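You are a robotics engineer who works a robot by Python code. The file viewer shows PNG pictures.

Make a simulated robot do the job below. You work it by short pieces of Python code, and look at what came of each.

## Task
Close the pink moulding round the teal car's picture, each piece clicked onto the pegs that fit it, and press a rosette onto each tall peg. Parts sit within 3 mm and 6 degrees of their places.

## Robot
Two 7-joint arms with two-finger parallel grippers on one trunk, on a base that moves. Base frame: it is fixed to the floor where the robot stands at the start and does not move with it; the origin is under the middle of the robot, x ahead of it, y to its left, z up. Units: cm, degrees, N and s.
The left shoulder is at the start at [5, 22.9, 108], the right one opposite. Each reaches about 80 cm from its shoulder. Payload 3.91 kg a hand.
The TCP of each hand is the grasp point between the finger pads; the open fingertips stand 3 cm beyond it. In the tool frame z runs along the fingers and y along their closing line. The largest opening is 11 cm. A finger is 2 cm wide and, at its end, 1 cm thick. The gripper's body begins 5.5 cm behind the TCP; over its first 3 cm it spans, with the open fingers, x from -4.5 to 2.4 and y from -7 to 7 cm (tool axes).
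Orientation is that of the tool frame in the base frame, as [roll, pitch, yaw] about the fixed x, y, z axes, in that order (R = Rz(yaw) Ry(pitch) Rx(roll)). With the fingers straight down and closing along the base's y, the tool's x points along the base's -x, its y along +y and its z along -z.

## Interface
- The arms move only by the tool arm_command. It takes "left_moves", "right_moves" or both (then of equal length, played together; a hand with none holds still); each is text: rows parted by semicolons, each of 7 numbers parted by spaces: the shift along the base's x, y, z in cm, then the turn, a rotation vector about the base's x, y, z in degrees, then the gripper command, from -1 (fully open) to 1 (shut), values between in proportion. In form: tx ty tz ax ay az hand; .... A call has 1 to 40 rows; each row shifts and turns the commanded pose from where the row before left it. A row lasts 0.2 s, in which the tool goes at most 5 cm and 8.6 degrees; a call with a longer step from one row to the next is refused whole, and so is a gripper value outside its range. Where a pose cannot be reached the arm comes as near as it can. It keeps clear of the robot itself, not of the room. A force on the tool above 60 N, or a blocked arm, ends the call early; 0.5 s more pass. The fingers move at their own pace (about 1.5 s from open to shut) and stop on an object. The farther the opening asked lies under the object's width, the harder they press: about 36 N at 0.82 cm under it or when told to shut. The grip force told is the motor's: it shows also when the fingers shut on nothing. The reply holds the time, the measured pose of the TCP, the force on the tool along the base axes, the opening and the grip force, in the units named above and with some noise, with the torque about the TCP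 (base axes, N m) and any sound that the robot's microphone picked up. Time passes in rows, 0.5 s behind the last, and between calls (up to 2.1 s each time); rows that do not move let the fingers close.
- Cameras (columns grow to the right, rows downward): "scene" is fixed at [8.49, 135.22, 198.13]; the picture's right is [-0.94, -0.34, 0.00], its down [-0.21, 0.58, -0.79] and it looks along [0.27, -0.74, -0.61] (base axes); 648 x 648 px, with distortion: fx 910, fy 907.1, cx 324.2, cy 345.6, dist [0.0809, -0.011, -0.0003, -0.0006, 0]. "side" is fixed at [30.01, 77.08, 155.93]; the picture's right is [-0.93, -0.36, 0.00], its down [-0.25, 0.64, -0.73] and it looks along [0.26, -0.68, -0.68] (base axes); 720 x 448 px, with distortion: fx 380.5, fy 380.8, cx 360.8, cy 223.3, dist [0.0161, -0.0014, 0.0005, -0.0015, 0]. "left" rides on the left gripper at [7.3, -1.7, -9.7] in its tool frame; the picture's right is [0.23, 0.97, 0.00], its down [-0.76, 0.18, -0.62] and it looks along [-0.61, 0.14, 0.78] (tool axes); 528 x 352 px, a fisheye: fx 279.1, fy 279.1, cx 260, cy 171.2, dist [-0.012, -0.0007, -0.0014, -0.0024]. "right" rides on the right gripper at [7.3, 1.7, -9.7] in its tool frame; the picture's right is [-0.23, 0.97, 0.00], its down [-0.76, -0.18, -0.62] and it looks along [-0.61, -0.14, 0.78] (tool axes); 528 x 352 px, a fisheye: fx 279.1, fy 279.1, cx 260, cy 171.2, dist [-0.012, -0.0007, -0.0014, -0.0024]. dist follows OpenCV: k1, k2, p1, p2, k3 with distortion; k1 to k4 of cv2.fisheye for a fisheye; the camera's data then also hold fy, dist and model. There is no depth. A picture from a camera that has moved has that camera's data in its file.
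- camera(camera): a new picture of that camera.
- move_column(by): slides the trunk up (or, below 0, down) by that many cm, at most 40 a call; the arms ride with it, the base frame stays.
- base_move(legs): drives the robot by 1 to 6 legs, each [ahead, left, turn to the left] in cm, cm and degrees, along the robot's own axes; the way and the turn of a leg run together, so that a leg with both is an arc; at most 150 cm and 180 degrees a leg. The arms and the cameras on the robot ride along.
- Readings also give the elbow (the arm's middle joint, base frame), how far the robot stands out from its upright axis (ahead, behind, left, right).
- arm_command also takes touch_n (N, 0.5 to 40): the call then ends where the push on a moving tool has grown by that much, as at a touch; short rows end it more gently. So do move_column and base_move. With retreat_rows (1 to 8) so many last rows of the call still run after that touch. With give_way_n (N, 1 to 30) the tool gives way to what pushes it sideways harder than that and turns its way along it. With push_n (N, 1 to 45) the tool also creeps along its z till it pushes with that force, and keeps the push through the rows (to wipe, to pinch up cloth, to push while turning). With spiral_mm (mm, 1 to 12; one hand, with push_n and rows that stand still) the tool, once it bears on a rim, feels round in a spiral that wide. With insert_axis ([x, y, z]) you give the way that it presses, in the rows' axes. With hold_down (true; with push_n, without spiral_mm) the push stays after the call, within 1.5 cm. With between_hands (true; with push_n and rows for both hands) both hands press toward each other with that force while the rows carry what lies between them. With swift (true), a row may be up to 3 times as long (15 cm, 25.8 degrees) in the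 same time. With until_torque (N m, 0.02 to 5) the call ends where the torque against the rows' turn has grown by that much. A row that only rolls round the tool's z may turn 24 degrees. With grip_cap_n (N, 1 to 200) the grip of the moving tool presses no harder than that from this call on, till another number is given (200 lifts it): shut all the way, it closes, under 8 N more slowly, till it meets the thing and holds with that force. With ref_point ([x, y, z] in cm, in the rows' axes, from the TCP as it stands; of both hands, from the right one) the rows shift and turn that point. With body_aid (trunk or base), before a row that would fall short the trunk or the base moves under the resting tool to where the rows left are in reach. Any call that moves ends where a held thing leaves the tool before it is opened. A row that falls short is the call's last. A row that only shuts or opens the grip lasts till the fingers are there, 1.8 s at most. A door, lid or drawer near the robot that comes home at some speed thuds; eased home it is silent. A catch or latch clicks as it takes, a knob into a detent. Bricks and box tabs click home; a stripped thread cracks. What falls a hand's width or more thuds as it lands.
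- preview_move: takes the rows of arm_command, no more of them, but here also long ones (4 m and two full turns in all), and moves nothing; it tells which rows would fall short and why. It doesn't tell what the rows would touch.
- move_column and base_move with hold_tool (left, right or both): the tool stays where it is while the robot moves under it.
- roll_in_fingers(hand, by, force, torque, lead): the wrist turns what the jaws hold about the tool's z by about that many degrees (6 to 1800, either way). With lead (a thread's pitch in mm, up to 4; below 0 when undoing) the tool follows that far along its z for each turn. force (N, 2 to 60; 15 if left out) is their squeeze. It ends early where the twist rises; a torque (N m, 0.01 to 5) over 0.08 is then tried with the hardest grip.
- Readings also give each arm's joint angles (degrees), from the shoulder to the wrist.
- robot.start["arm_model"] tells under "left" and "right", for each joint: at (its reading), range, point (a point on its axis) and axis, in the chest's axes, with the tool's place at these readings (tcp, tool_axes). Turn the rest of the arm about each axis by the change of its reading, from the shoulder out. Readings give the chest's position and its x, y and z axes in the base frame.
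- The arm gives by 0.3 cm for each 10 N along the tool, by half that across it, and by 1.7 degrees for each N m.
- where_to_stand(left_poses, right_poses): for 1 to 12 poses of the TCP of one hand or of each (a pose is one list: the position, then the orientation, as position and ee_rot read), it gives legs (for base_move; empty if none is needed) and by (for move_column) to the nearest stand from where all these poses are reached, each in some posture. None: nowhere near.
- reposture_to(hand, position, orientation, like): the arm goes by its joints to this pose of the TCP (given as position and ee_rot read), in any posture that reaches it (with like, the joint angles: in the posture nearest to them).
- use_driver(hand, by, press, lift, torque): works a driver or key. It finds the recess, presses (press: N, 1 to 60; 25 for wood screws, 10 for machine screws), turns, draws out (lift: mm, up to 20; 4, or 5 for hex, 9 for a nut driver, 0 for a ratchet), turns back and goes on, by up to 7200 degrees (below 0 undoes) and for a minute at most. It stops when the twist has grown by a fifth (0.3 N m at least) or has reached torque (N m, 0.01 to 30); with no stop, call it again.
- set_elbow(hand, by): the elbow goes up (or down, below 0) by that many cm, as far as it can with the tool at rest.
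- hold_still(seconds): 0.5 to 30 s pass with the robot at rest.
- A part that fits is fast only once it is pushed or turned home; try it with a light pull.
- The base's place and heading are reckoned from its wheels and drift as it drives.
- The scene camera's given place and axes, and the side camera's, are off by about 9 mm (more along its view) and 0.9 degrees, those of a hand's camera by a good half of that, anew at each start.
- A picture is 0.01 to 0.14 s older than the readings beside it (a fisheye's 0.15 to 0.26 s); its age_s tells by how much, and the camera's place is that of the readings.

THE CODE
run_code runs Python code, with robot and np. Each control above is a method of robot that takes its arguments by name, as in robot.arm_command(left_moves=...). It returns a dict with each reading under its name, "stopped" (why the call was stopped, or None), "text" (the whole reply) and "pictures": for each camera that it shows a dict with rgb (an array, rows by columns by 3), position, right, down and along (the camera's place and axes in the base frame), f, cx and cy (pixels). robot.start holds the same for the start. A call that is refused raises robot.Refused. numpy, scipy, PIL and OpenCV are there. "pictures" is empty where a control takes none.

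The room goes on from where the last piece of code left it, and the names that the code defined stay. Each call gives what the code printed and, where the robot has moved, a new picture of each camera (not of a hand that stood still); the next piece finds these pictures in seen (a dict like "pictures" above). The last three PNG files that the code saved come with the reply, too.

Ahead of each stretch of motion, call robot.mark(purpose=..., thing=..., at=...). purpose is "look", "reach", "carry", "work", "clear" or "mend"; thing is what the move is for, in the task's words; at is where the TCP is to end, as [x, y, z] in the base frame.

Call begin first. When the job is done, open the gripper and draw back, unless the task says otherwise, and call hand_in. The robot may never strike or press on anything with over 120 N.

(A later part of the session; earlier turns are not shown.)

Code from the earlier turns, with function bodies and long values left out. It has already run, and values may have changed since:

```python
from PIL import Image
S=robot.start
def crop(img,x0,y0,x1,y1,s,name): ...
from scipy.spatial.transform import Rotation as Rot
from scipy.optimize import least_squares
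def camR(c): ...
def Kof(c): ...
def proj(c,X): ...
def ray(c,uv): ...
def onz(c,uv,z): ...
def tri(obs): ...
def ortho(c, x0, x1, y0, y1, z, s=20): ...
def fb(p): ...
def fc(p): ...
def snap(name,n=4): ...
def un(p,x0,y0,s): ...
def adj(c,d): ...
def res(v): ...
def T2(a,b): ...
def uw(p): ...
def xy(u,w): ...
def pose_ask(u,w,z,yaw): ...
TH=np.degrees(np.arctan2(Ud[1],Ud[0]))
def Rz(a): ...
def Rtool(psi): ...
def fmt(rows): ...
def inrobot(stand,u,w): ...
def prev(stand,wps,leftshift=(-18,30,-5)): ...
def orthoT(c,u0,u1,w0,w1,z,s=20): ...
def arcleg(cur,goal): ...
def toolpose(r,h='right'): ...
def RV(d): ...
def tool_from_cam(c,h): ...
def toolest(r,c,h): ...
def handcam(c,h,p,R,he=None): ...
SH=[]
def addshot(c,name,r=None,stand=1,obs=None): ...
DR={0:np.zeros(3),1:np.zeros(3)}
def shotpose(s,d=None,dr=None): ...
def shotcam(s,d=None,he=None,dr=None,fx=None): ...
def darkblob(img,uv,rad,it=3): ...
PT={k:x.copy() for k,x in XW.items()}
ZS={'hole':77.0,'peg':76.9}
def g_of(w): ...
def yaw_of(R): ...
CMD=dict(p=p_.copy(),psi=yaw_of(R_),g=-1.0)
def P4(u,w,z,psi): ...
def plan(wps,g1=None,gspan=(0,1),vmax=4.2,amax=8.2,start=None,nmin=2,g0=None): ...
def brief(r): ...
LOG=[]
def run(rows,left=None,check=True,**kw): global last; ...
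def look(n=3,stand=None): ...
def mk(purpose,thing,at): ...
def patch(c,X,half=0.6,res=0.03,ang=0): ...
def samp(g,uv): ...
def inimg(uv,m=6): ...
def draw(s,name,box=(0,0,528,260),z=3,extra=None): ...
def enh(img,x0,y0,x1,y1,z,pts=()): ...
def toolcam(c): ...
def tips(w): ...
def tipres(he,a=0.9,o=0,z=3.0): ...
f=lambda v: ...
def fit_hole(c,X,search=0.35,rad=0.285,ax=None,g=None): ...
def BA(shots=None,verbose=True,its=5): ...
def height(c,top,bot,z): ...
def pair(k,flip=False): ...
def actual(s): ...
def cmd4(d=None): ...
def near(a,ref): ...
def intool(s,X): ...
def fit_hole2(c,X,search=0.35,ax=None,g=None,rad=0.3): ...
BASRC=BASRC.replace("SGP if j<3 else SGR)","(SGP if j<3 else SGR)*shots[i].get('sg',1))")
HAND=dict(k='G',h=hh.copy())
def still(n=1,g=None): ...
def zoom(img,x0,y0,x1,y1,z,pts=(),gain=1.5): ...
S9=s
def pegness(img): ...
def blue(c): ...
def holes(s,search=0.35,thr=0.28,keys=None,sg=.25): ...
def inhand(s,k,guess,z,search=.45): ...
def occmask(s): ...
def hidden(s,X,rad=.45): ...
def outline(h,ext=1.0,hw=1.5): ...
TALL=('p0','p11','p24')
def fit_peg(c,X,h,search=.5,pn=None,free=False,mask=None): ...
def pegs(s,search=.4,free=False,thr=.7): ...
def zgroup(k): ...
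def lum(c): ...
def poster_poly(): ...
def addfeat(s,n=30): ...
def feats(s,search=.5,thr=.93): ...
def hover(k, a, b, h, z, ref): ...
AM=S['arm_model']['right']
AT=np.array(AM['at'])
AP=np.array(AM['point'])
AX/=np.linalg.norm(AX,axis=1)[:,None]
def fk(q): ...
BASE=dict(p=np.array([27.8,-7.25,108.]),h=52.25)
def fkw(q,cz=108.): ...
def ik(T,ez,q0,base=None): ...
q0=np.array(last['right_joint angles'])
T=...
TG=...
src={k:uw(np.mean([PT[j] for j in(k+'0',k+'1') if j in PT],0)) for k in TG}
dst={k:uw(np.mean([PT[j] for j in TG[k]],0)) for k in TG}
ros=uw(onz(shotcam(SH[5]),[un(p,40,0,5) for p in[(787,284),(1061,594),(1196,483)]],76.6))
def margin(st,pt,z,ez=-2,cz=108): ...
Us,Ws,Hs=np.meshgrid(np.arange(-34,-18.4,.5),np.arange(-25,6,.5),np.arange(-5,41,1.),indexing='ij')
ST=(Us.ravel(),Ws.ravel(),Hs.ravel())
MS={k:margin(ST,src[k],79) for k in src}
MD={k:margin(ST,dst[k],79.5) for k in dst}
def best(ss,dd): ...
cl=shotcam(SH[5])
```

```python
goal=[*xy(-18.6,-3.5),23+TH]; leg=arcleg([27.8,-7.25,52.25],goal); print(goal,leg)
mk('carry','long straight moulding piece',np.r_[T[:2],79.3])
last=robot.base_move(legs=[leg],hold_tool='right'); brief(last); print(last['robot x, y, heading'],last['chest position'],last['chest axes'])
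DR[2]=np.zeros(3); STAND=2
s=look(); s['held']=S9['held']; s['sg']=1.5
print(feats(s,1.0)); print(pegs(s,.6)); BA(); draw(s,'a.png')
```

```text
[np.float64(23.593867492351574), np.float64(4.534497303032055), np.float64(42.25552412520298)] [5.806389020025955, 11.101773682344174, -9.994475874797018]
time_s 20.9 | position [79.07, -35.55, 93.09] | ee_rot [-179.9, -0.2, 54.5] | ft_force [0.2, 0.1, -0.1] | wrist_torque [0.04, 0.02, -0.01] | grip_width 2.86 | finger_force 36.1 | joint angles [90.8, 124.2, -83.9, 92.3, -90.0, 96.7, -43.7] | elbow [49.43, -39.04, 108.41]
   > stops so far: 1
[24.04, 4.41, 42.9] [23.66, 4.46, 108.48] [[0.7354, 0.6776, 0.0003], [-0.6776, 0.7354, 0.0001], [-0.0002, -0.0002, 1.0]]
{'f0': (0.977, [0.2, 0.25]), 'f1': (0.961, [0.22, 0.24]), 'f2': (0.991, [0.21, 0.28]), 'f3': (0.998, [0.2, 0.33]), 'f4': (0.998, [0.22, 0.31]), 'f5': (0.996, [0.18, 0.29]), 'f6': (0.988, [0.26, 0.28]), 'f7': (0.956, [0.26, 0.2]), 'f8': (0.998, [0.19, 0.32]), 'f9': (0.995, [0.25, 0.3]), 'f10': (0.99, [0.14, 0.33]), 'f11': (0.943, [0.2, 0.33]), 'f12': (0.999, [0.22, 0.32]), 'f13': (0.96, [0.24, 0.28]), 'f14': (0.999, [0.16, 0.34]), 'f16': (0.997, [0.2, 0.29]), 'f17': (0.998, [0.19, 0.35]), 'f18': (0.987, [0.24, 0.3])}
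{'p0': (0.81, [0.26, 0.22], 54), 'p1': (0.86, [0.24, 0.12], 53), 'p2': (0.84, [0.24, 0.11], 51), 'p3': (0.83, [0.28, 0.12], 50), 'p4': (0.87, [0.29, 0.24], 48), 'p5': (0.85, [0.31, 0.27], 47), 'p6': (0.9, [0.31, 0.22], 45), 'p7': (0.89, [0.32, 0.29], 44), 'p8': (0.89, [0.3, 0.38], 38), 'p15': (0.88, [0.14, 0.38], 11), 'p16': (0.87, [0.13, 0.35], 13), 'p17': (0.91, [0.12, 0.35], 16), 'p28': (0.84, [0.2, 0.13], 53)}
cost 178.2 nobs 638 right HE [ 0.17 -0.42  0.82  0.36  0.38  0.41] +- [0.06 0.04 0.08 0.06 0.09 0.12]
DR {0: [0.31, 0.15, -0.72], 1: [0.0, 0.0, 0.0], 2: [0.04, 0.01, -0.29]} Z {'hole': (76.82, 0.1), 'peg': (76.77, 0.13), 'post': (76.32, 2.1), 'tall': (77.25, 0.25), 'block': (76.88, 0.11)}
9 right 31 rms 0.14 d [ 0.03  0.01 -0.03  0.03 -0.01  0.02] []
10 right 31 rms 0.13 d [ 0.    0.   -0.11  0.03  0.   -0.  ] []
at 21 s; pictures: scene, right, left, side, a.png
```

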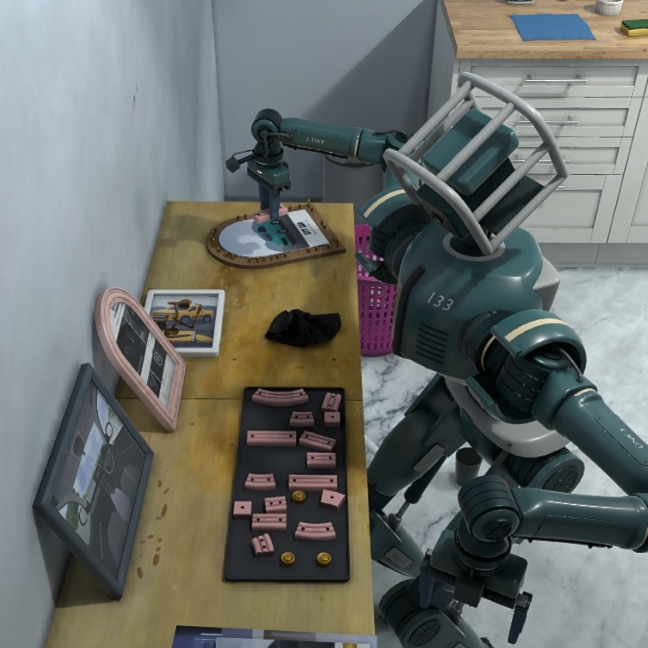

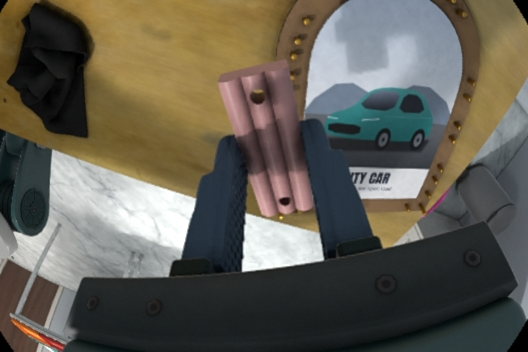

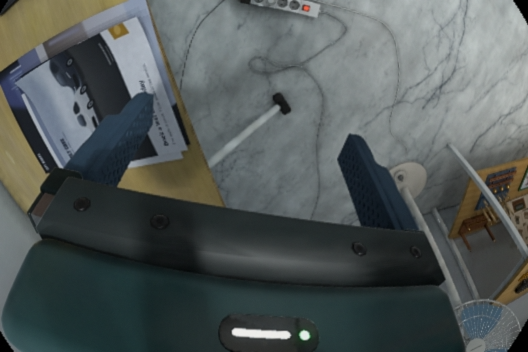

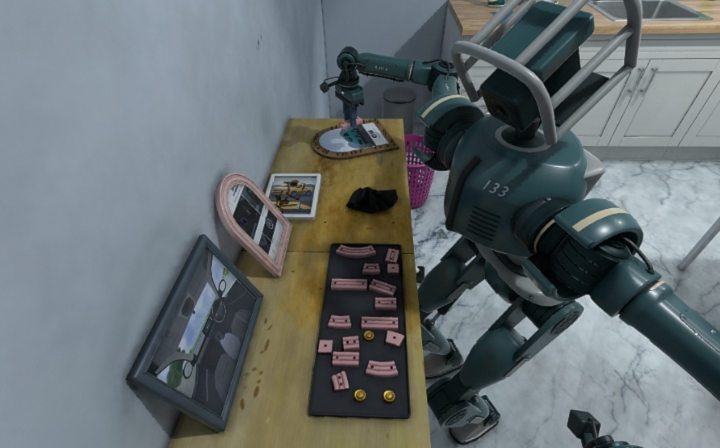

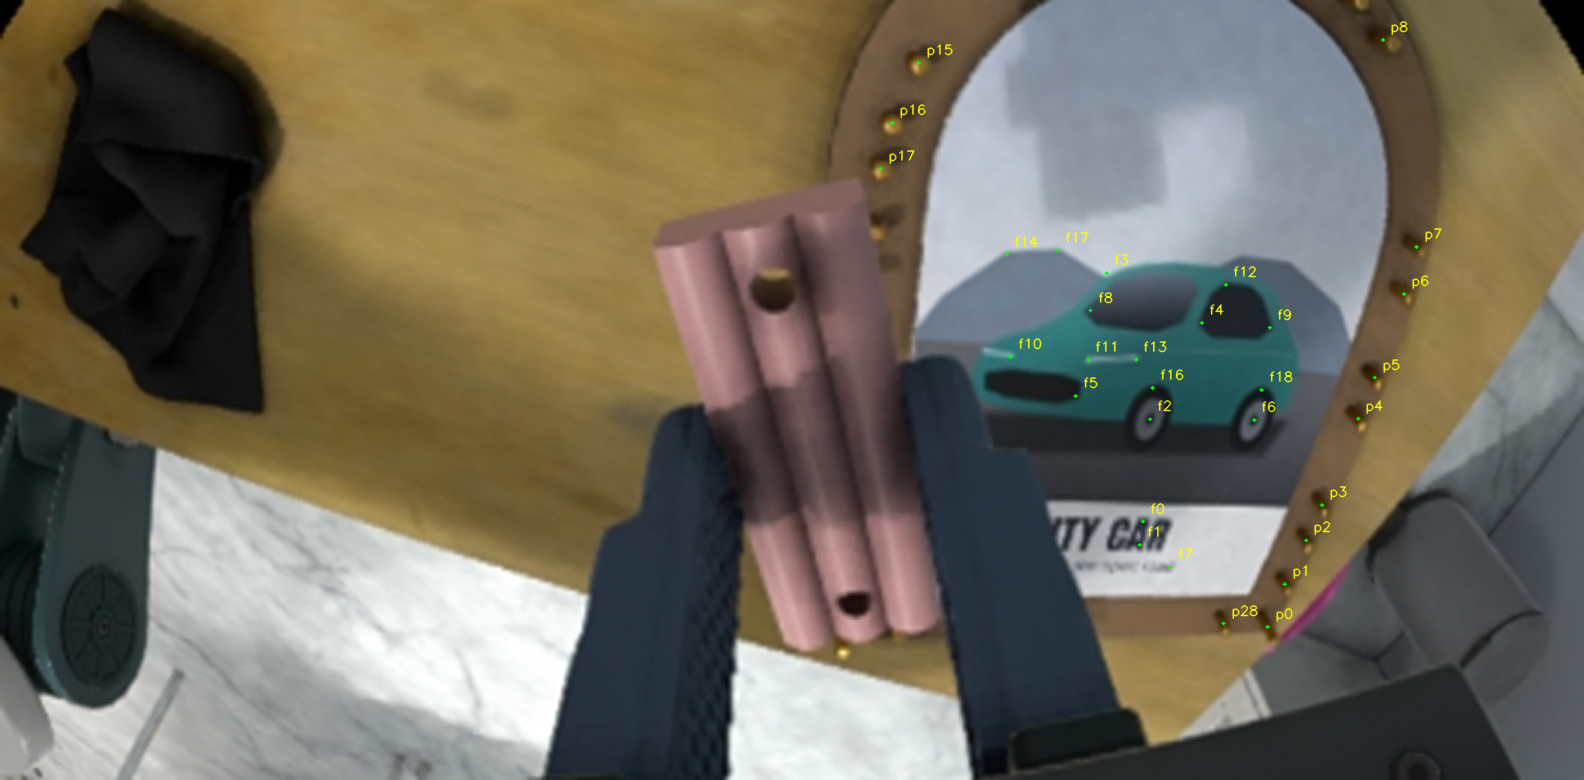

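```python
BASE=dict(p=np.array([23.8,4.45,108.]),h=42.7)
def sync(s):
    a=actual(s); CMD['p']=a[:3].copy(); CMD['psi']=a[3]; s['cmd']=dict(CMD)
def conv(rows):
    a=np.array(rows,float); a[:,:3]=a[:,:3]@Rz(DR[STAND][2]); return a
def pv(rows): return robot.preview_move(right_moves=fmt(conv(rows)))['text']
def run(rows,check=True,**kw):
    global last
    if check:
        t=pv(rows)
        if t!='every row is in reach': raise Exception(t)
    last=robot.arm_command(right_moves=fmt(conv(rows)),**kw); a=np.array(rows)
    CMD['p']=CMD['p']+a[:,:3].sum(0); CMD['psi']+=a[:,5].sum(); CMD['g']=a[-1,6]
    LOG.append((dict(CMD),{k:v for k,v in last.items() if k!='pictures'},kw)); brief(last)
    return last
sync(s)
T=hover('G','p21','p20',HAND['h'],85.5,CMD['psi']); print(T,uw(T),T[3]-TH)
rows=plan([T],vmax=3,amax=5)
run(rows+still(2)); s=look(); s['held']=S9['held']; print(feats(s)); print(pegs(s,.4)); BA(); draw(s,'b.png')
```

```text
[  74.67479108  -42.33745043   85.5        -139.57829653] [ 14.16580611 -64.59535325] -158.8338206526581
time_s 22.8 | position [74.71, -42.01, 85.4] | ee_rot [-180.0, -0.1, 40.8] | ft_force [-0.5, -0.4, -0.5] | wrist_torque [0.01, -0.02, -0.02] | grip_width 2.86 | finger_force 36.1 | joint angles [94.2, 132.7, -97.8, 89.4, -92.6, 85.2, -41.2] | elbow [44.96, -40.07, 106.97]
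   > right_mean force: [-0.05, -0.19, -0.58]
   > right joints allow a turn about the tool's z of: [210.0, -130.0]
   > stops so far: 1
   chest [23.51, 4.56, 108.77]
{'f0': (0.962, [0.05, -0.08]), 'f1': (0.953, [0.01, -0.12]), 'f2': (0.976, [0.06, -0.04]), 'f4': (0.992, [0.07, -0.03]), 'f5': (0.973, [0.06, -0.02]), 'f6': (0.985, [0.09, -0.06]), 'f7': (0.946, [0.06, -0.06]), 'f8': (0.991, [0.05, 0.0]), 'f9': (0.994, [0.1, -0.05]), 'f10': (0.946, [0.03, -0.02]), 'f13': (0.944, [0.06, -0.02]), 'f16': (0.985, [0.07, -0.03]), 'f18': (0.993, [0.08, -0.06])}
{'p0': (0.86, [0.04, -0.13], 57), 'p1': (0.91, [-0.0, -0.0], 55), 'p2': (0.91, [-0.0, -0.0], 53), 'p3': (0.92, [0.06, -0.06], 52), 'p4': (0.92, [0.07, -0.06], 50), 'p5': (0.9, [0.05, 0.01], 49), 'p19': (0.94, [-0.08, -0.06], 8), 'p20': (0.91, [-0.07, -0.13], 14), 'p26': (0.93, [-0.18, 0.05], 48), 'p27': (0.89, [-0.03, -0.25], 49), 'p28': (0.92, [0.04, -0.08], 55)}
cost 187.6 nobs 686 right HE [ 0.17 -0.43  0.82  0.36  0.37  0.42] +- [0.05 0.04 0.08 0.06 0.08 0.12]
DR {0: [0.31, 0.14, -0.72], 1: [0.0, 0.0, 0.0], 2: [0.08, 0.15, -0.36]} Z {'hole': (76.82, 0.1), 'peg': (76.8, 0.11), 'post': (76.63, 0.17), 'tall': (77.26, 0.24), 'block': (76.89, 0.11)}
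10 right 31 rms 0.13 d [ 0.   -0.04 -0.11  0.03  0.01  0.04] []
11 right 24 rms 0.16 d [-0.    0.02 -0.02 -0.   -0.01 -0.02] []
at 23 s; pictures: scene, right, side, b.png
```

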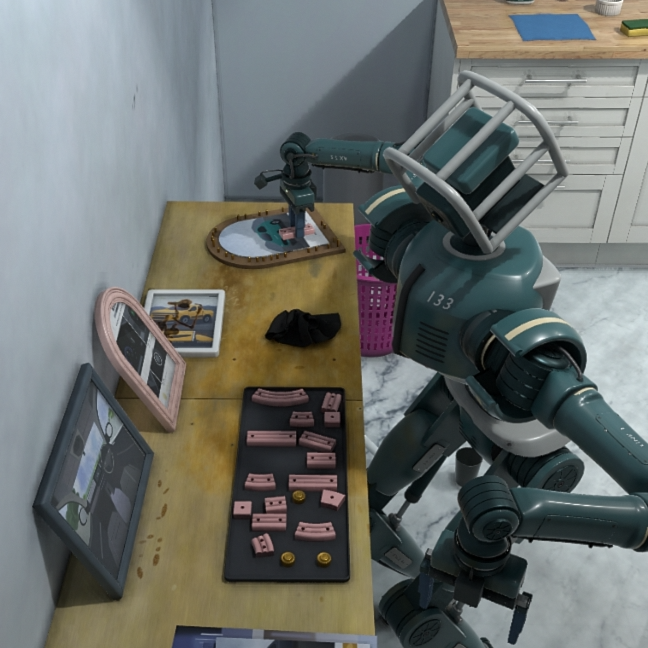

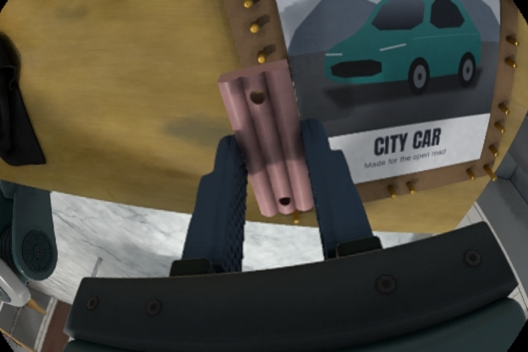

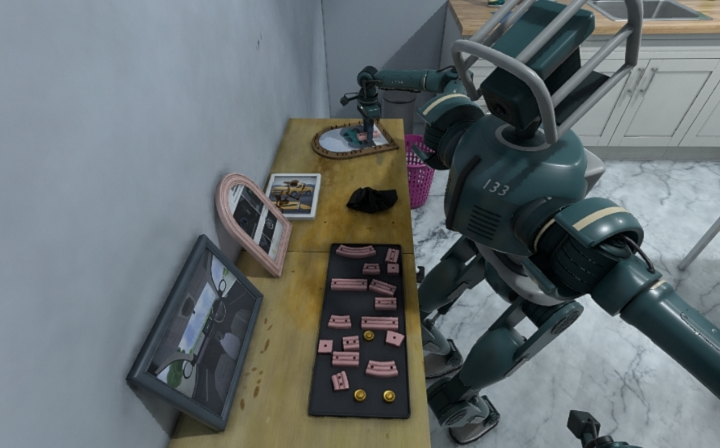

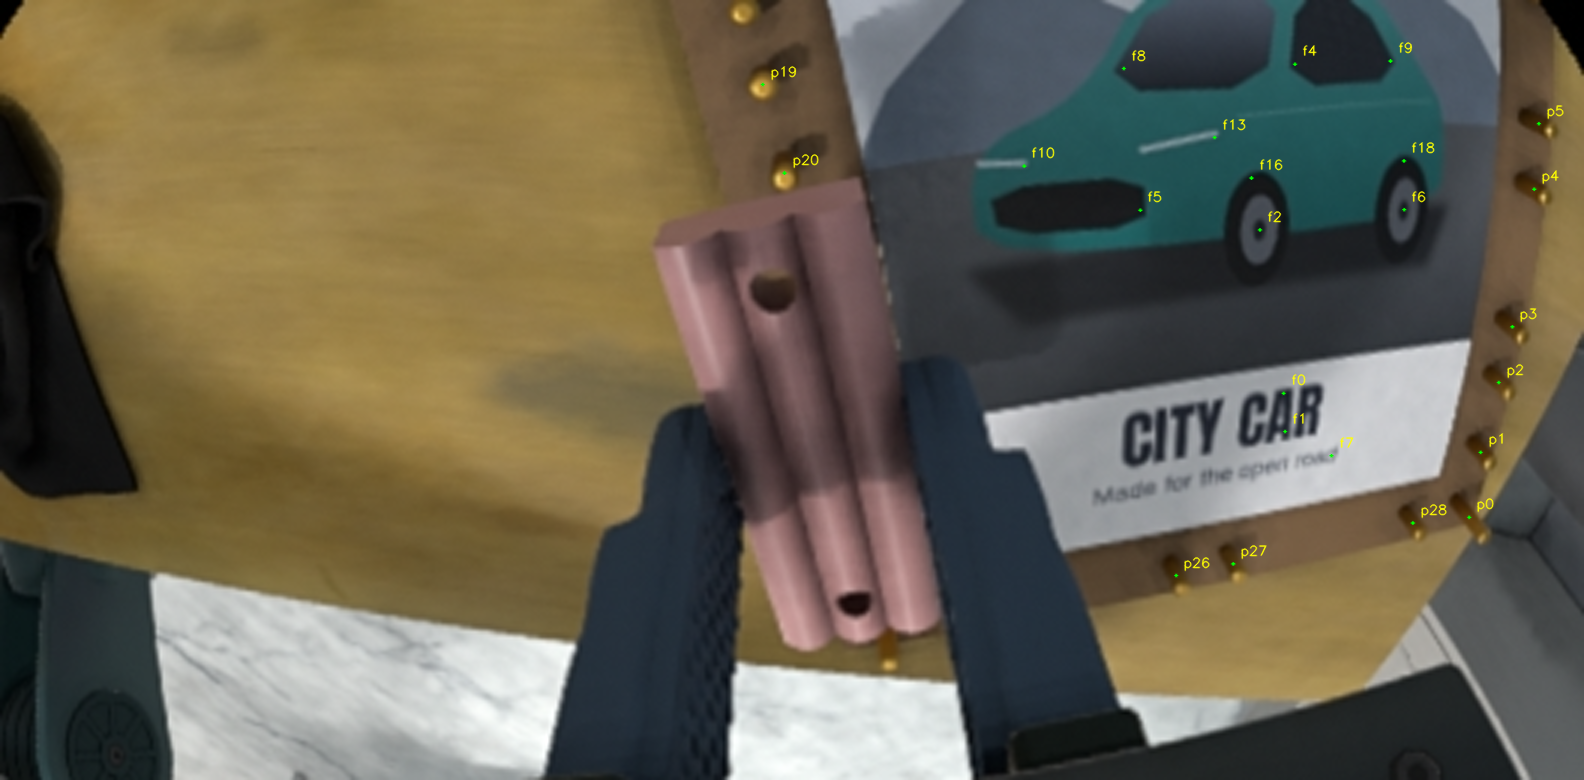

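```python
print(feats(s,.25,.9)); print(pegs(s,.2)); print(pegs(SH[9],.2)); print(pegs(SH[10],.2)); BA()
def frame_axes():
    L_=np.array([PT['p%d'%i][:2] for i in range(18,25)]); R_=np.array([PT['p%d'%i][:2] for i in range(0,7)])
    D_=np.r_[L_-L_.mean(0),R_-R_.mean(0)]; d=np.linalg.svd(D_)[2][0]; d*=np.sign(d[0]); n=np.array([-d[1],d[0]])
    o=((L_.mean(0)+R_.mean(0))/2@n)*n+np.mean([PT['p%d'%i][:2]@d for i in(0,24,25,26,27,28)])*d
    return o,d,n
o_,d_,n_=frame_axes(); print(np.degrees(np.arctan2(d_[1],d_[0])))
for i in range(29):
    k='p%d'%i; x=PT[k][:2]-o_; print(k,np.round([x@d_,x@n_],2),round(np.linalg.norm(PT[k][:2]-PT['p%d'%((i+1)%29)][:2]),2),sum(k in t['obs'] for t in SH[9:]))
print({k:float(round(np.linalg.norm(PT[k+'0']-PT[k+'1']),2)) for k in 'ABCEFGHIJMNOQ'})
print(intool(s,[PT['p21'],PT['p20'],PT['p19']]),actual(s)-cmd4())
Image.fromarray(np.hstack([zoom(s['c']['rgb'],225,0,305,125,8),zoom(s['c']['rgb'],440,90,528,215,8)])).save('a.png')
```

```text
{'f0': (0.962, [0.0, -0.01]), 'f1': (0.955, [-0.02, -0.02]), 'f2': (0.978, [0.0, 0.0]), 'f4': (0.992, [-0.0, -0.0]), 'f5': (0.973, [0.01, 0.01]), 'f6': (0.986, [0.0, -0.0]), 'f7': (0.947, [0.01, 0.02]), 'f8': (0.991, [-0.0, 0.01]), 'f9': (0.994, [0.0, -0.01]), 'f10': (0.947, [-0.0, -0.0]), 'f11': (0.906, [-0.02, 0.01]), 'f13': (0.943, [-0.0, 0.0]), 'f16': (0.985, [0.0, 0.0]), 'f18': (0.993, [-0.0, -0.0])}
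{'p0': (0.86, [0.01, -0.02], 57), 'p1': (0.92, [0.03, 0.02], 55), 'p2': (0.92, [0.01, 0.01], 53), 'p3': (0.92, [0.02, 0.0], 52), 'p4': (0.92, [0.02, -0.0], 50), 'p5': (0.9, [0.01, 0.03], 49), 'p19': (0.94, [-0.0, -0.0], 8), 'p20': (0.91, [-0.0, -0.0], 14), 'p26': (0.93, [-0.02, -0.0], 48), 'p27': (0.89, [-0.01, -0.02], 49), 'p28': (0.92, [0.01, 0.01], 55)}
{'p0': (0.8, [0.02, 0.02], 54), 'p1': (0.84, [0.02, 0.02], 52), 'p2': (0.85, [0.01, 0.01], 51), 'p3': (0.84, [-0.01, 0.08], 50), 'p4': (0.89, [0.01, 0.03], 47), 'p5': (0.85, [-0.01, 0.0], 46), 'p6': (0.9, [-0.02, 0.09], 45), 'p7': (0.9, [-0.02, 0.08], 44), 'p8': (0.9, [-0.02, 0.05], 38), 'p15': (0.87, [0.02, 0.03], 10), 'p16': (0.89, [0.01, 0.03], 12), 'p17': (0.9, [0.01, 0.02], 15), 'p28': (0.85, [0.02, 0.03], 52)}
{'p0': (0.8, [-0.01, 0.04], 54), 'p1': (0.86, [-0.01, -0.01], 52), 'p2': (0.83, [-0.01, -0.05], 51), 'p3': (0.83, [-0.02, -0.01], 50), 'p4': (0.87, [-0.02, 0.02], 47), 'p5': (0.85, [-0.0, -0.02], 46), 'p6': (0.9, [-0.02, 0.01], 45), 'p7': (0.89, [-0.01, 0.02], 44), 'p8': (0.89, [-0.0, 0.01], 38), 'p15': (0.87, [0.0, 0.01], 10), 'p16': (0.87, [-0.0, -0.0], 12), 'p17': (0.9, [-0.0, 0.01], 15), 'p28': (0.84, [-0.03, 0.01], 53)}
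cost 186.3 nobs 690 right HE [ 0.17 -0.43  0.82  0.36  0.37  0.41] +- [0.05 0.04 0.08 0.06 0.08 0.12]
DR {0: [0.31, 0.14, -0.71], 1: [0.0, 0.0, 0.0], 2: [0.1, 0.16, -0.37]} Z {'hole': (76.82, 0.1), 'peg': (76.8, 0.11), 'post': (76.62, 0.17), 'tall': (77.26, 0.24), 'block': (76.89, 0.11)}
10 right 31 rms 0.15 d [ 0.01 -0.03 -0.09  0.05  0.04  0.05] []
11 right 25 rms 0.12 d [-0.    0.02 -0.02  0.01  0.   -0.03] []
39.38712265366454
p0 [  0.09 -10.47] 2.43 3
p1 [  2.52 -10.57] 2.7 3
p2 [  5.22 -10.56] 2.0 3
p3 [  7.22 -10.54] 4.5 3
p4 [ 11.72 -10.57] 1.99 3
p5 [ 13.71 -10.57] 3.81 3
p6 [ 17.52 -10.57] 2.0 2
p7 [ 19.52 -10.47] 8.27 2
p8 [26.77 -6.49] 1.79 2
p9 [27.67 -4.95] 2.05 0
p10 [28.42 -3.04] 3.13 0
p11 [29.01  0.03] 2.9 0
p12 [28.57  2.9 ] 2.85 0
p13 [27.32  5.47] 1.96 0
p14 [26.21  7.09] 4.25 0
p15 [22.78  9.6 ] 2.04 2
p16 [20.86 10.25] 1.5 2
p17 [19.37 10.5 ] 1.98 2
p18 [17.4  10.55] 1.62 0
p19 [15.78 10.6 ] 2.01 1
p20 [13.76 10.59] 6.07 1
p21 [ 7.7  10.52] 1.97 0
p22 [ 5.73 10.49] 3.19 0
p23 [ 2.54 10.57] 2.5 0
p24 [ 0.04 10.53] 2.61 0
p25 [0.   7.91] 6.65 0
p26 [-0.07  1.26] 1.99 1
p27 [-0.05 -0.73] 7.33 1
p28 [-0.01 -8.06] 2.41 3
{'A': 8.23, 'B': 2.7, 'C': 2.23, 'E': 7.29, 'F': 4.5, 'G': 6.09, 'H': 3.31, 'I': 2.93, 'J': 6.69, 'M': 1.59, 'N': 3.79, 'O': 4.22, 'Q': 1.46}
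[[-3.1177205   0.07079697  8.71559039]
 [ 2.94915523  0.10939406  8.73497362]
 [ 4.96103497  0.13590437  8.74153579]] [-0.05998374  0.03533474  0.02420132  0.02185997]
at 23 s; pictures: a.png
```

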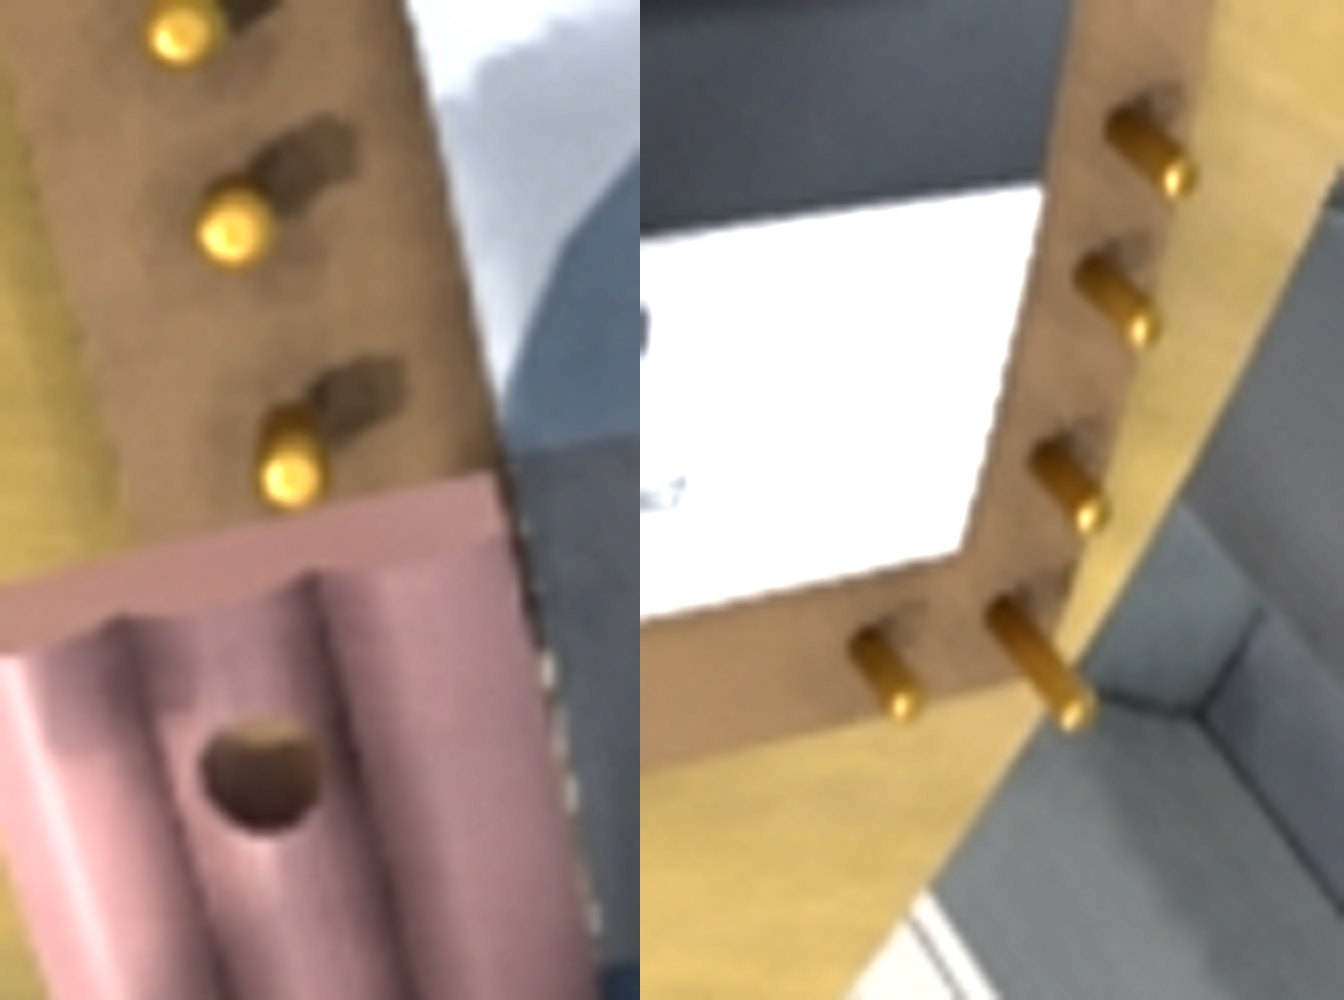

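```python
FM={}
for i,a in zip(range(0,7),[0,2.5,5.2,7.2,11.7,13.7,17.5]): FM['p%d'%i]=(a,-10.5)
for i,a in zip(range(24,17,-1),[0,2.5,5.8,7.8,13.9,15.9,17.5]): FM['p%d'%i]=(a,10.5)
for i,b in zip(range(25,29),[8.0,1.3,-.7,-8.0]): FM['p%d'%i]=(0,b)
for i,a in zip((7,8,9,10,11),(1,9.46,11.46,13.69,16.493)): FM['p%d'%i]=(18.5+10.5*np.sin(a/10.5),-10.5*np.cos(a/10.5))
for i,a in zip((17,16,15,14,13,12),(1,2.47,4.47,8.73,10.73,13.69)): FM['p%d'%i]=(18.5+10.5*np.sin(a/10.5),10.5*np.cos(a/10.5))
PHI0=39.39; FR=np.r_[o_,0.]
def fm(k): 
    m=Rz(PHI0+FR[2])[:2,:2]@np.array(FM[k]); return np.r_[FR[:2]+m,ZS['tall'] if k in TALL else ZS['peg']]
SPAN=dict(B=2.7,F=4.5,N=3.8,H=3.3,G=6.1,M=1.6,J=6.7,E=7.3)
for k in 'ACIOQ': SPAN[k]=float(np.linalg.norm(np.subtract(FM[TG[k][0]],FM[TG[k][1]])))
BASRC=BASRC.replace("+[('X',3*len(names))]","+[('fr',3),('X',3*len(names))]").replace("    pre=[]\n","    v0[o['fr']]=FR\n    pre=[]\n").replace("    L=np.array(L);","""    for k in names:
        kk=k if k in FM else HOLEPEG.get(k)
        if kk:
            m=Rz(PHI0)[:2,:2]@np.array(FM[kk]); e=np.radians(1)*np.array([-m[1],m[0]])
            for a in range(2): pr([o['X'].start+3*ni[k]+a,o['fr'].start+a,o['fr'].start+2],[1,-1,-e[a]],.02 if k in FM else .05,m[a])
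    for k in SPAN:
        if k+'0' in ni and k+'1' in ni:
            d=(PT[k+'0']-PT[k+'1'])[:2]; d/=np.linalg.norm(d); i0=o['X'].start+3*ni[k+'0']; i1=o['X'].start+3*ni[k+'1']
            pr([i0,i0+1,i1,i1+1],np.r_[d,-d],.015,SPAN[k])
    L=np.array(L);""").replace("    for k in sts: DR[k]=v[o","    FR[:]=v[o['fr']]\n    for k in sts: DR[k]=v[o").replace("    if verbose:\n","    for k in FM:\n        if k not in ni: PT[k]=fm(k)\n    if verbose:\n        print('FR',np.round(FR,3))\n")
HOLEPEG={}; exec(BASRC); BA(verbose=2)
print({k:np.round((PT[k]-fm(k))[:2],2).tolist() for k in FM})
def hover(a,b,h,z,ref):
    d=fm(a)-fm(b); e=h[0]-h[1]; psi=near(np.degrees(np.arctan2(d[1],d[0])-np.arctan2(e[1],-e[0])),ref)
    m=(fm(a)+fm(b))/2-Rtool(psi)@h.mean(0); return np.r_[m[:2],z,psi]
def fixplace(s,pg,h):
    # shift and turn that bring the held holes over the pegs, with the tool's true lean
    p,R=shotpose(s); H=p+(h+[0,0,.9])@R.T; Pp=np.array([fm(k) for k in pg])
    if len(pg)==2:
        a=H[0]-H[1]; b=Pp[0]-Pp[1]; da=near(np.degrees(np.arctan2(b[1],b[0])-np.arctan2(a[1],a[0])),0)
    else: da=0
    Hm=p+Rz(da)@(H.mean(0)-p); return np.r_[(Pp.mean(0)-Hm)[:2],0,da]
SH[8]['held']=S9['held']
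z=intool(SH[8],[PT['G0'],PT['G1']])[:,2].mean(); HAND['h']=inhand(SH[8],'G',HAND['h'],z); print(np.linalg.norm(HAND['h'][0]-HAND['h'][1]))
d=fixplace(s,('p21','p20'),HAND['h']); print(d,ZS)
```

```text
FR [ 73.029 -57.408   0.297]
cost 208.5 nobs 690 right HE [ 0.19 -0.43  0.82  0.34  0.28  0.41] +- [0.05 0.04 0.08 0.06 0.07 0.12]
DR {0: [0.3, 0.11, -0.7], 1: [0.0, 0.0, 0.0], 2: [0.15, 0.24, -0.42]} Z {'hole': (76.84, 0.09), 'peg': (76.89, 0.09), 'post': (76.66, 0.12), 'tall': (77.26, 0.11), 'block': (76.9, 0.1)}
0 scene 59 rms 0.26 d [0. 0. 0. 0. 0. 0.] []
1 side 55 rms 0.24 d [0. 0. 0. 0. 0. 0.] []
2 left 27 rms 0.26 d [ 0.01 -0.04 -0.01  0.06 -0.   -0.06] []
3 right 31 rms 0.28 d [-0.    0.04  0.04 -0.02 -0.04  0.06] []
4 right 18 rms 0.16 d [-0.01  0.03  0.03 -0.   -0.   -0.01] []
5 left 19 rms 0.21 d [-0.04  0.02  0.05 -0.04  0.    0.08] []
6 right 21 rms 0.13 d [ 0.12 -0.05  0.08 -0.07  0.12 -0.12] []
7 right 15 rms 0.09 d [-0.   -0.07  0.18 -0.04  0.09 -0.1 ] []
8 right 12 rms 0.09 d [-0.02 -0.06 -0.01 -0.01  0.03 -0.03] []
9 right 32 rms 0.15 d [ 0.03  0.03 -0.05  0.   -0.03 -0.  ] []
10 right 31 rms 0.19 d [-0.01 -0.03 -0.11  0.04  0.06  0.09] []
11 right 25 rms 0.18 d [ 0.    0.01 -0.04 -0.04  0.02 -0.04] []
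{'p0': [-0.0, 0.0], 'p1': [0.0, 0.0], 'p2': [0.0, 0.0], 'p3': [0.0, 0.0], 'p4': [0.0, -0.0], 'p5': [0.0, -0.0], 'p6': [0.0, -0.0], 'p24': [0.0, 0.0], 'p23': [0.0, 0.0], 'p22': [0.0, 0.0], 'p21': [-0.0, 0.0], 'p20': [-0.02, 0.01], 'p19': [-0.02, 0.01], 'p18': [-0.0, 0.0], 'p25': [0.0, 0.0], 'p26': [-0.0, 0.0], 'p27': [-0.0, 0.0], 'p28': [-0.0, 0.0], 'p7': [0.0, -0.0], 'p8': [0.0, 0.0], 'p9': [-0.0, -0.0], 'p10': [-0.0, -0.0], 'p11': [0.0, 0.0], 'p17': [-0.01, -0.01], 'p16': [0.01, -0.01], 'p15': [0.02, -0.01], 'p14': [0.0, 0.0], 'p13': [-0.0, -0.0], 'p12': [-0.0, 0.0]}
G [-3.044  0.014  1.861] 0.49 0.33 [284.58 200.83]
G [3.101 0.019 1.861] 0.54 0.33 [257.33  96.43]
6.144338935339111
[ 0.00766618 -0.11814571  0.         -0.64485941] {'hole': 76.8361776607117, 'peg': 76.88581959644418, 'post': 76.6619703922953, 'tall': 77.25894649386925, 'block': 76.90348007836145}
at 23 s; pictures: none, as the robot has not moved
```

```python
T=cmd4()+d; T[2]=81.0
run(plan([T],vmax=2.5)+still(2)); s=look(); s['held']=S9['held']; print(feats(s,.25,.9)); print(pegs(s,.2)); BA(); draw(s,'b.png')
print(fixplace(s,('p21','p20'),HAND['h']),actual(s)-cmd4())
```

```text
time_s 24.3 | position [74.77, -42.12, 80.9] | ee_rot [-179.9, -0.1, 40.3] | ft_force [0.7, -0.2, 0.2] | wrist_torque [-0.02, 0.01, -0.01] | grip_width 2.86 | finger_force 36.6 | joint angles [95.9, 131.9, -104.9, 87.7, -93.5, 79.4, -41.0] | elbow [45.25, -39.8, 105.57]
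   > right_mean force: [-0.13, -0.11, -0.45]
   > right joints allow a turn about the tool's z of: [210.0, -130.0]
   > stops so far: 1
{'f0': (0.949, [0.05, -0.13]), 'f1': (0.939, [0.02, -0.15]), 'f2': (0.973, [0.07, -0.11]), 'f4': (0.99, [0.09, -0.1]), 'f5': (0.987, [0.07, -0.1]), 'f6': (0.974, [0.09, -0.14]), 'f7': (0.929, [0.05, -0.11]), 'f8': (0.988, [0.08, -0.07]), 'f9': (0.989, [0.11, -0.13]), 'f10': (0.934, [0.07, -0.08]), 'f13': (0.923, [0.08, -0.09]), 'f16': (0.981, [0.08, -0.1]), 'f18': (0.979, [0.09, -0.12])}
{'p0': (0.85, [0.03, -0.22], 64), 'p1': (0.93, [0.05, -0.11], 62), 'p19': (0.97, [-0.01, -0.03], 12), 'p23': (0.97, [0.02, -0.0], 50), 'p26': (0.92, [0.03, -0.03], 56), 'p28': (0.92, [0.03, -0.12], 62)}
FR [ 73.019 -57.399   0.293]
cost 223.9 nobs 728 right HE [ 0.2  -0.43  0.82  0.34  0.24  0.41] +- [0.05 0.04 0.08 0.05 0.07 0.12]
DR {0: [0.28, 0.12, -0.71], 1: [0.0, 0.0, 0.0], 2: [0.12, 0.25, -0.42]} Z {'hole': (76.85, 0.09), 'peg': (76.91, 0.09), 'post': (76.72, 0.11), 'tall': (77.3, 0.1), 'block': (76.91, 0.1)}
11 right 25 rms 0.16 d [ 0.03  0.   -0.01 -0.03  0.01 -0.04] []
12 right 19 rms 0.26 d [-0.03  0.02 -0.05 -0.03  0.04 -0.  ] []
[-0.02595915 -0.01248582  0.         -0.17148232] [-0.02628429  0.06808995 -0.02726475  0.12070613]
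at 24 s; pictures: scene, right, side, b.png
```

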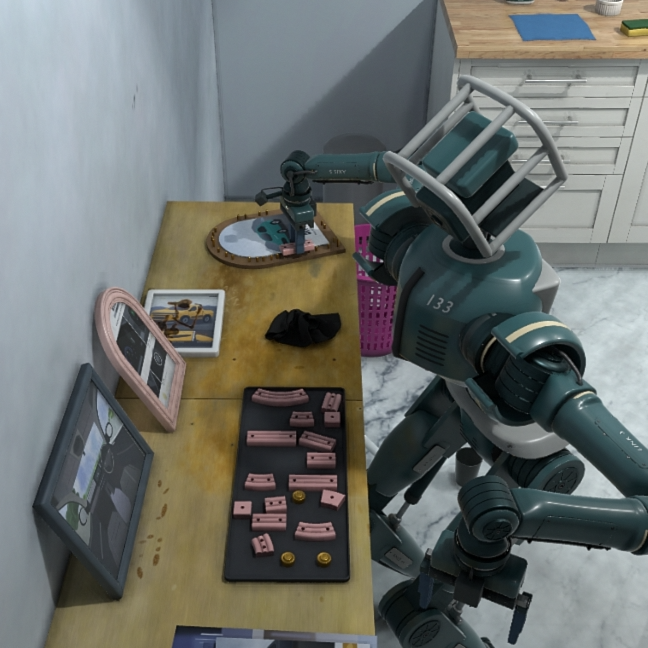

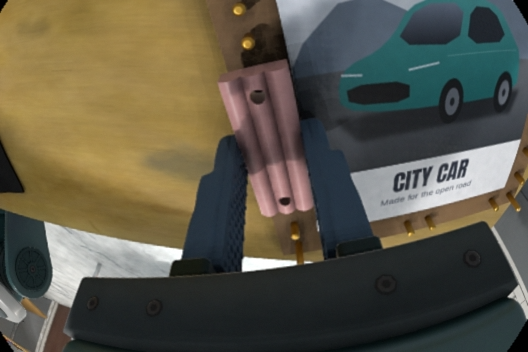

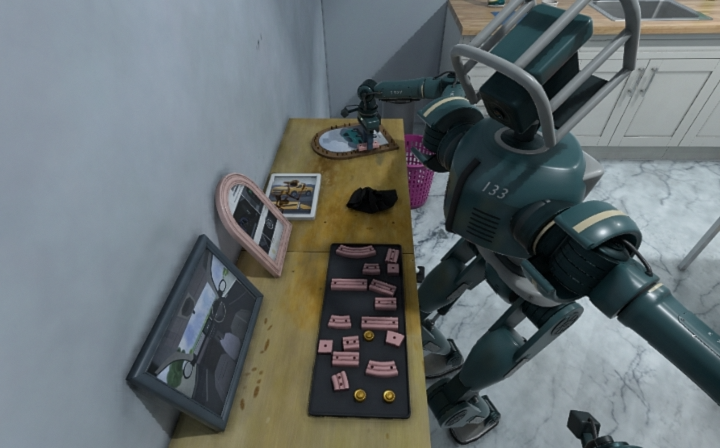

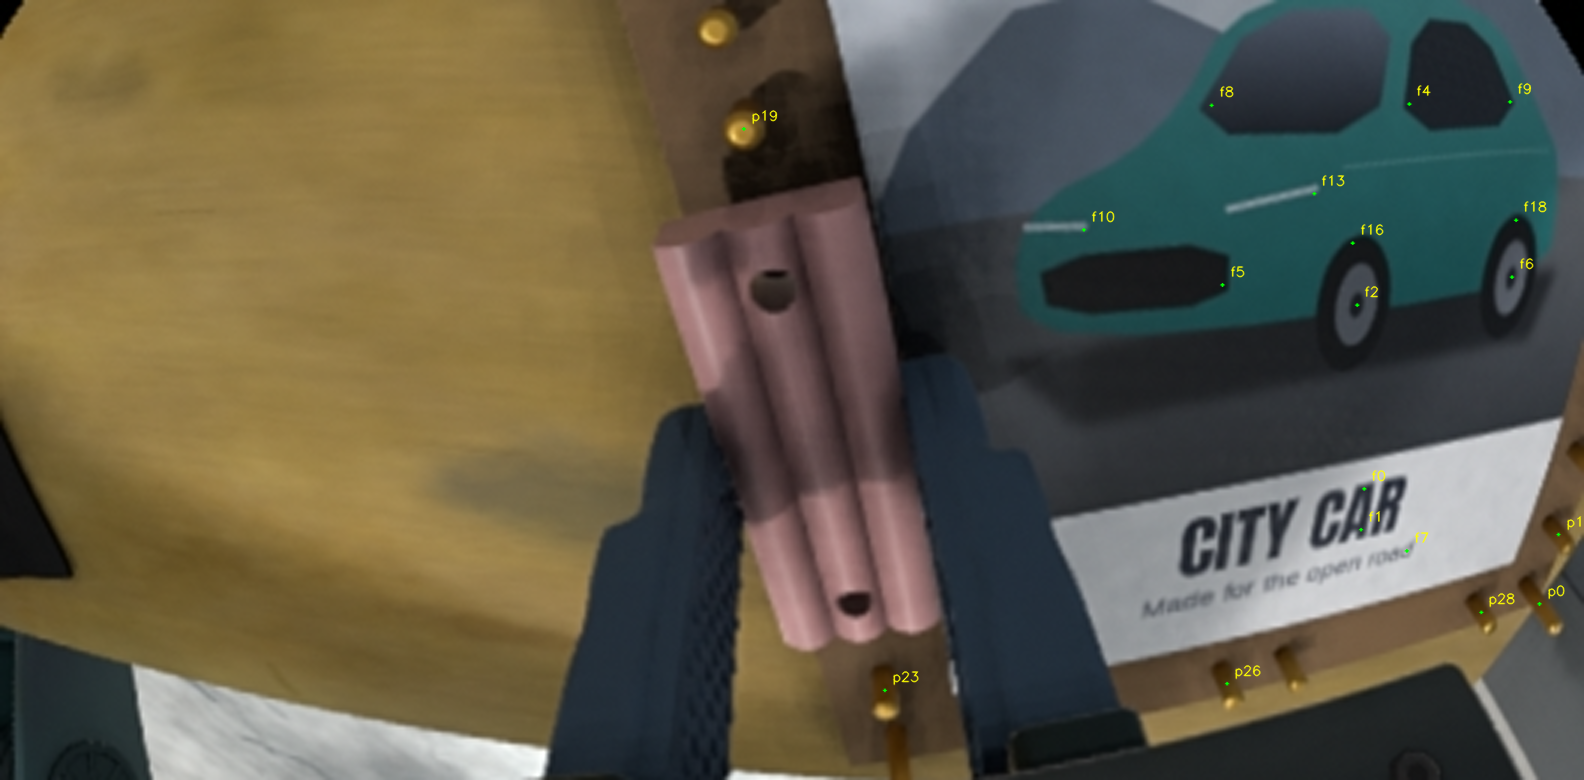

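```python
d=fixplace(s,('p21','p20'),HAND['h'])
mk('work','long straight moulding piece, onto its pegs',np.r_[CMD['p'][:2],79.3])
g=CMD['g']; rows=[[d[0],d[1],-.25,0,0,d[3],g]]+[[0,0,-.3,0,0,0,g]]*3+[[0,0,-.15,0,0,0,g]]*6
run(rows,touch_n=6); s=look(); s['held']=S9['held']; s['sg']=2; print(feats(s,.3,.9)); print(pegs(s,.2)); BA(); draw(s,'b.png')
print(actual(s),fixplace(s,('p21','p20'),HAND['h'])); inhand(s,'G',HAND['h'],HAND['h'][0,2])
```

```text
time_s 26.6 | position [74.66, -42.0, 79.61] | ee_rot [-180.0, -0.1, 39.7] | ft_force [-0.3, -0.3, 0.9] | wrist_torque [-0.01, -0.03, -0.01] | grip_width 2.86 | finger_force 35.7 | joint angles [97.5, 131.8, -107.4, 87.0, -94.4, 78.0, -40.7] | elbow [45.36, -39.35, 105.01]
   > right joints allow a turn about the tool's z of: [210.0, -130.0]
   > stops so far: 1
   > stopped in row 9 (right hand): the force on the tool changed by as much as was asked; the commanded pose now lies on the row's line, as far along as the tool got
{'f0': (0.96, [-0.05, -0.08]), 'f1': (0.941, [-0.08, -0.1]), 'f2': (0.97, [-0.02, -0.06]), 'f4': (0.988, [0.01, -0.06]), 'f5': (0.987, [-0.03, -0.04]), 'f6': (0.983, [-0.0, -0.1]), 'f7': (0.933, [-0.06, -0.09]), 'f8': (0.987, [-0.01, -0.01]), 'f10': (0.926, [-0.01, -0.02]), 'f13': (0.917, [-0.0, -0.04]), 'f16': (0.98, [-0.01, -0.05]), 'f18': (0.971, [-0.0, -0.09])}
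{'p19': (0.98, [-0.05, 0.01], 13), 'p23': (0.97, [-0.09, 0.06], 53)}
FR [ 73.015 -57.397   0.292]
cost 230.7 nobs 756 right HE [ 0.2  -0.43  0.82  0.34  0.24  0.42] +- [0.05 0.04 0.08 0.05 0.07 0.12]
DR {0: [0.28, 0.13, -0.71], 1: [0.0, 0.0, 0.0], 2: [0.11, 0.23, -0.4]} Z {'hole': (76.85, 0.09), 'peg': (76.92, 0.09), 'post': (76.74, 0.1), 'tall': (77.31, 0.1), 'block': (76.92, 0.1)}
12 right 19 rms 0.21 d [-0.04  0.02 -0.04 -0.03  0.04 -0.01] []
13 right 14 rms 0.23 d [ 0.01 -0.03 -0.06  0.02  0.03  0.08] []
[  74.62056301  -42.38086462   79.64543064 -140.57407006] [ 0.00416471 -0.01858818  0.          0.29909159]
G [-3.047  0.002  1.861] 0.4 0.34 [284.37 200.82]
G [3.104 0.006 1.861] 0.48 0.34 [257.01  96.43]
at 27 s; pictures: scene, right, side, b.png
```

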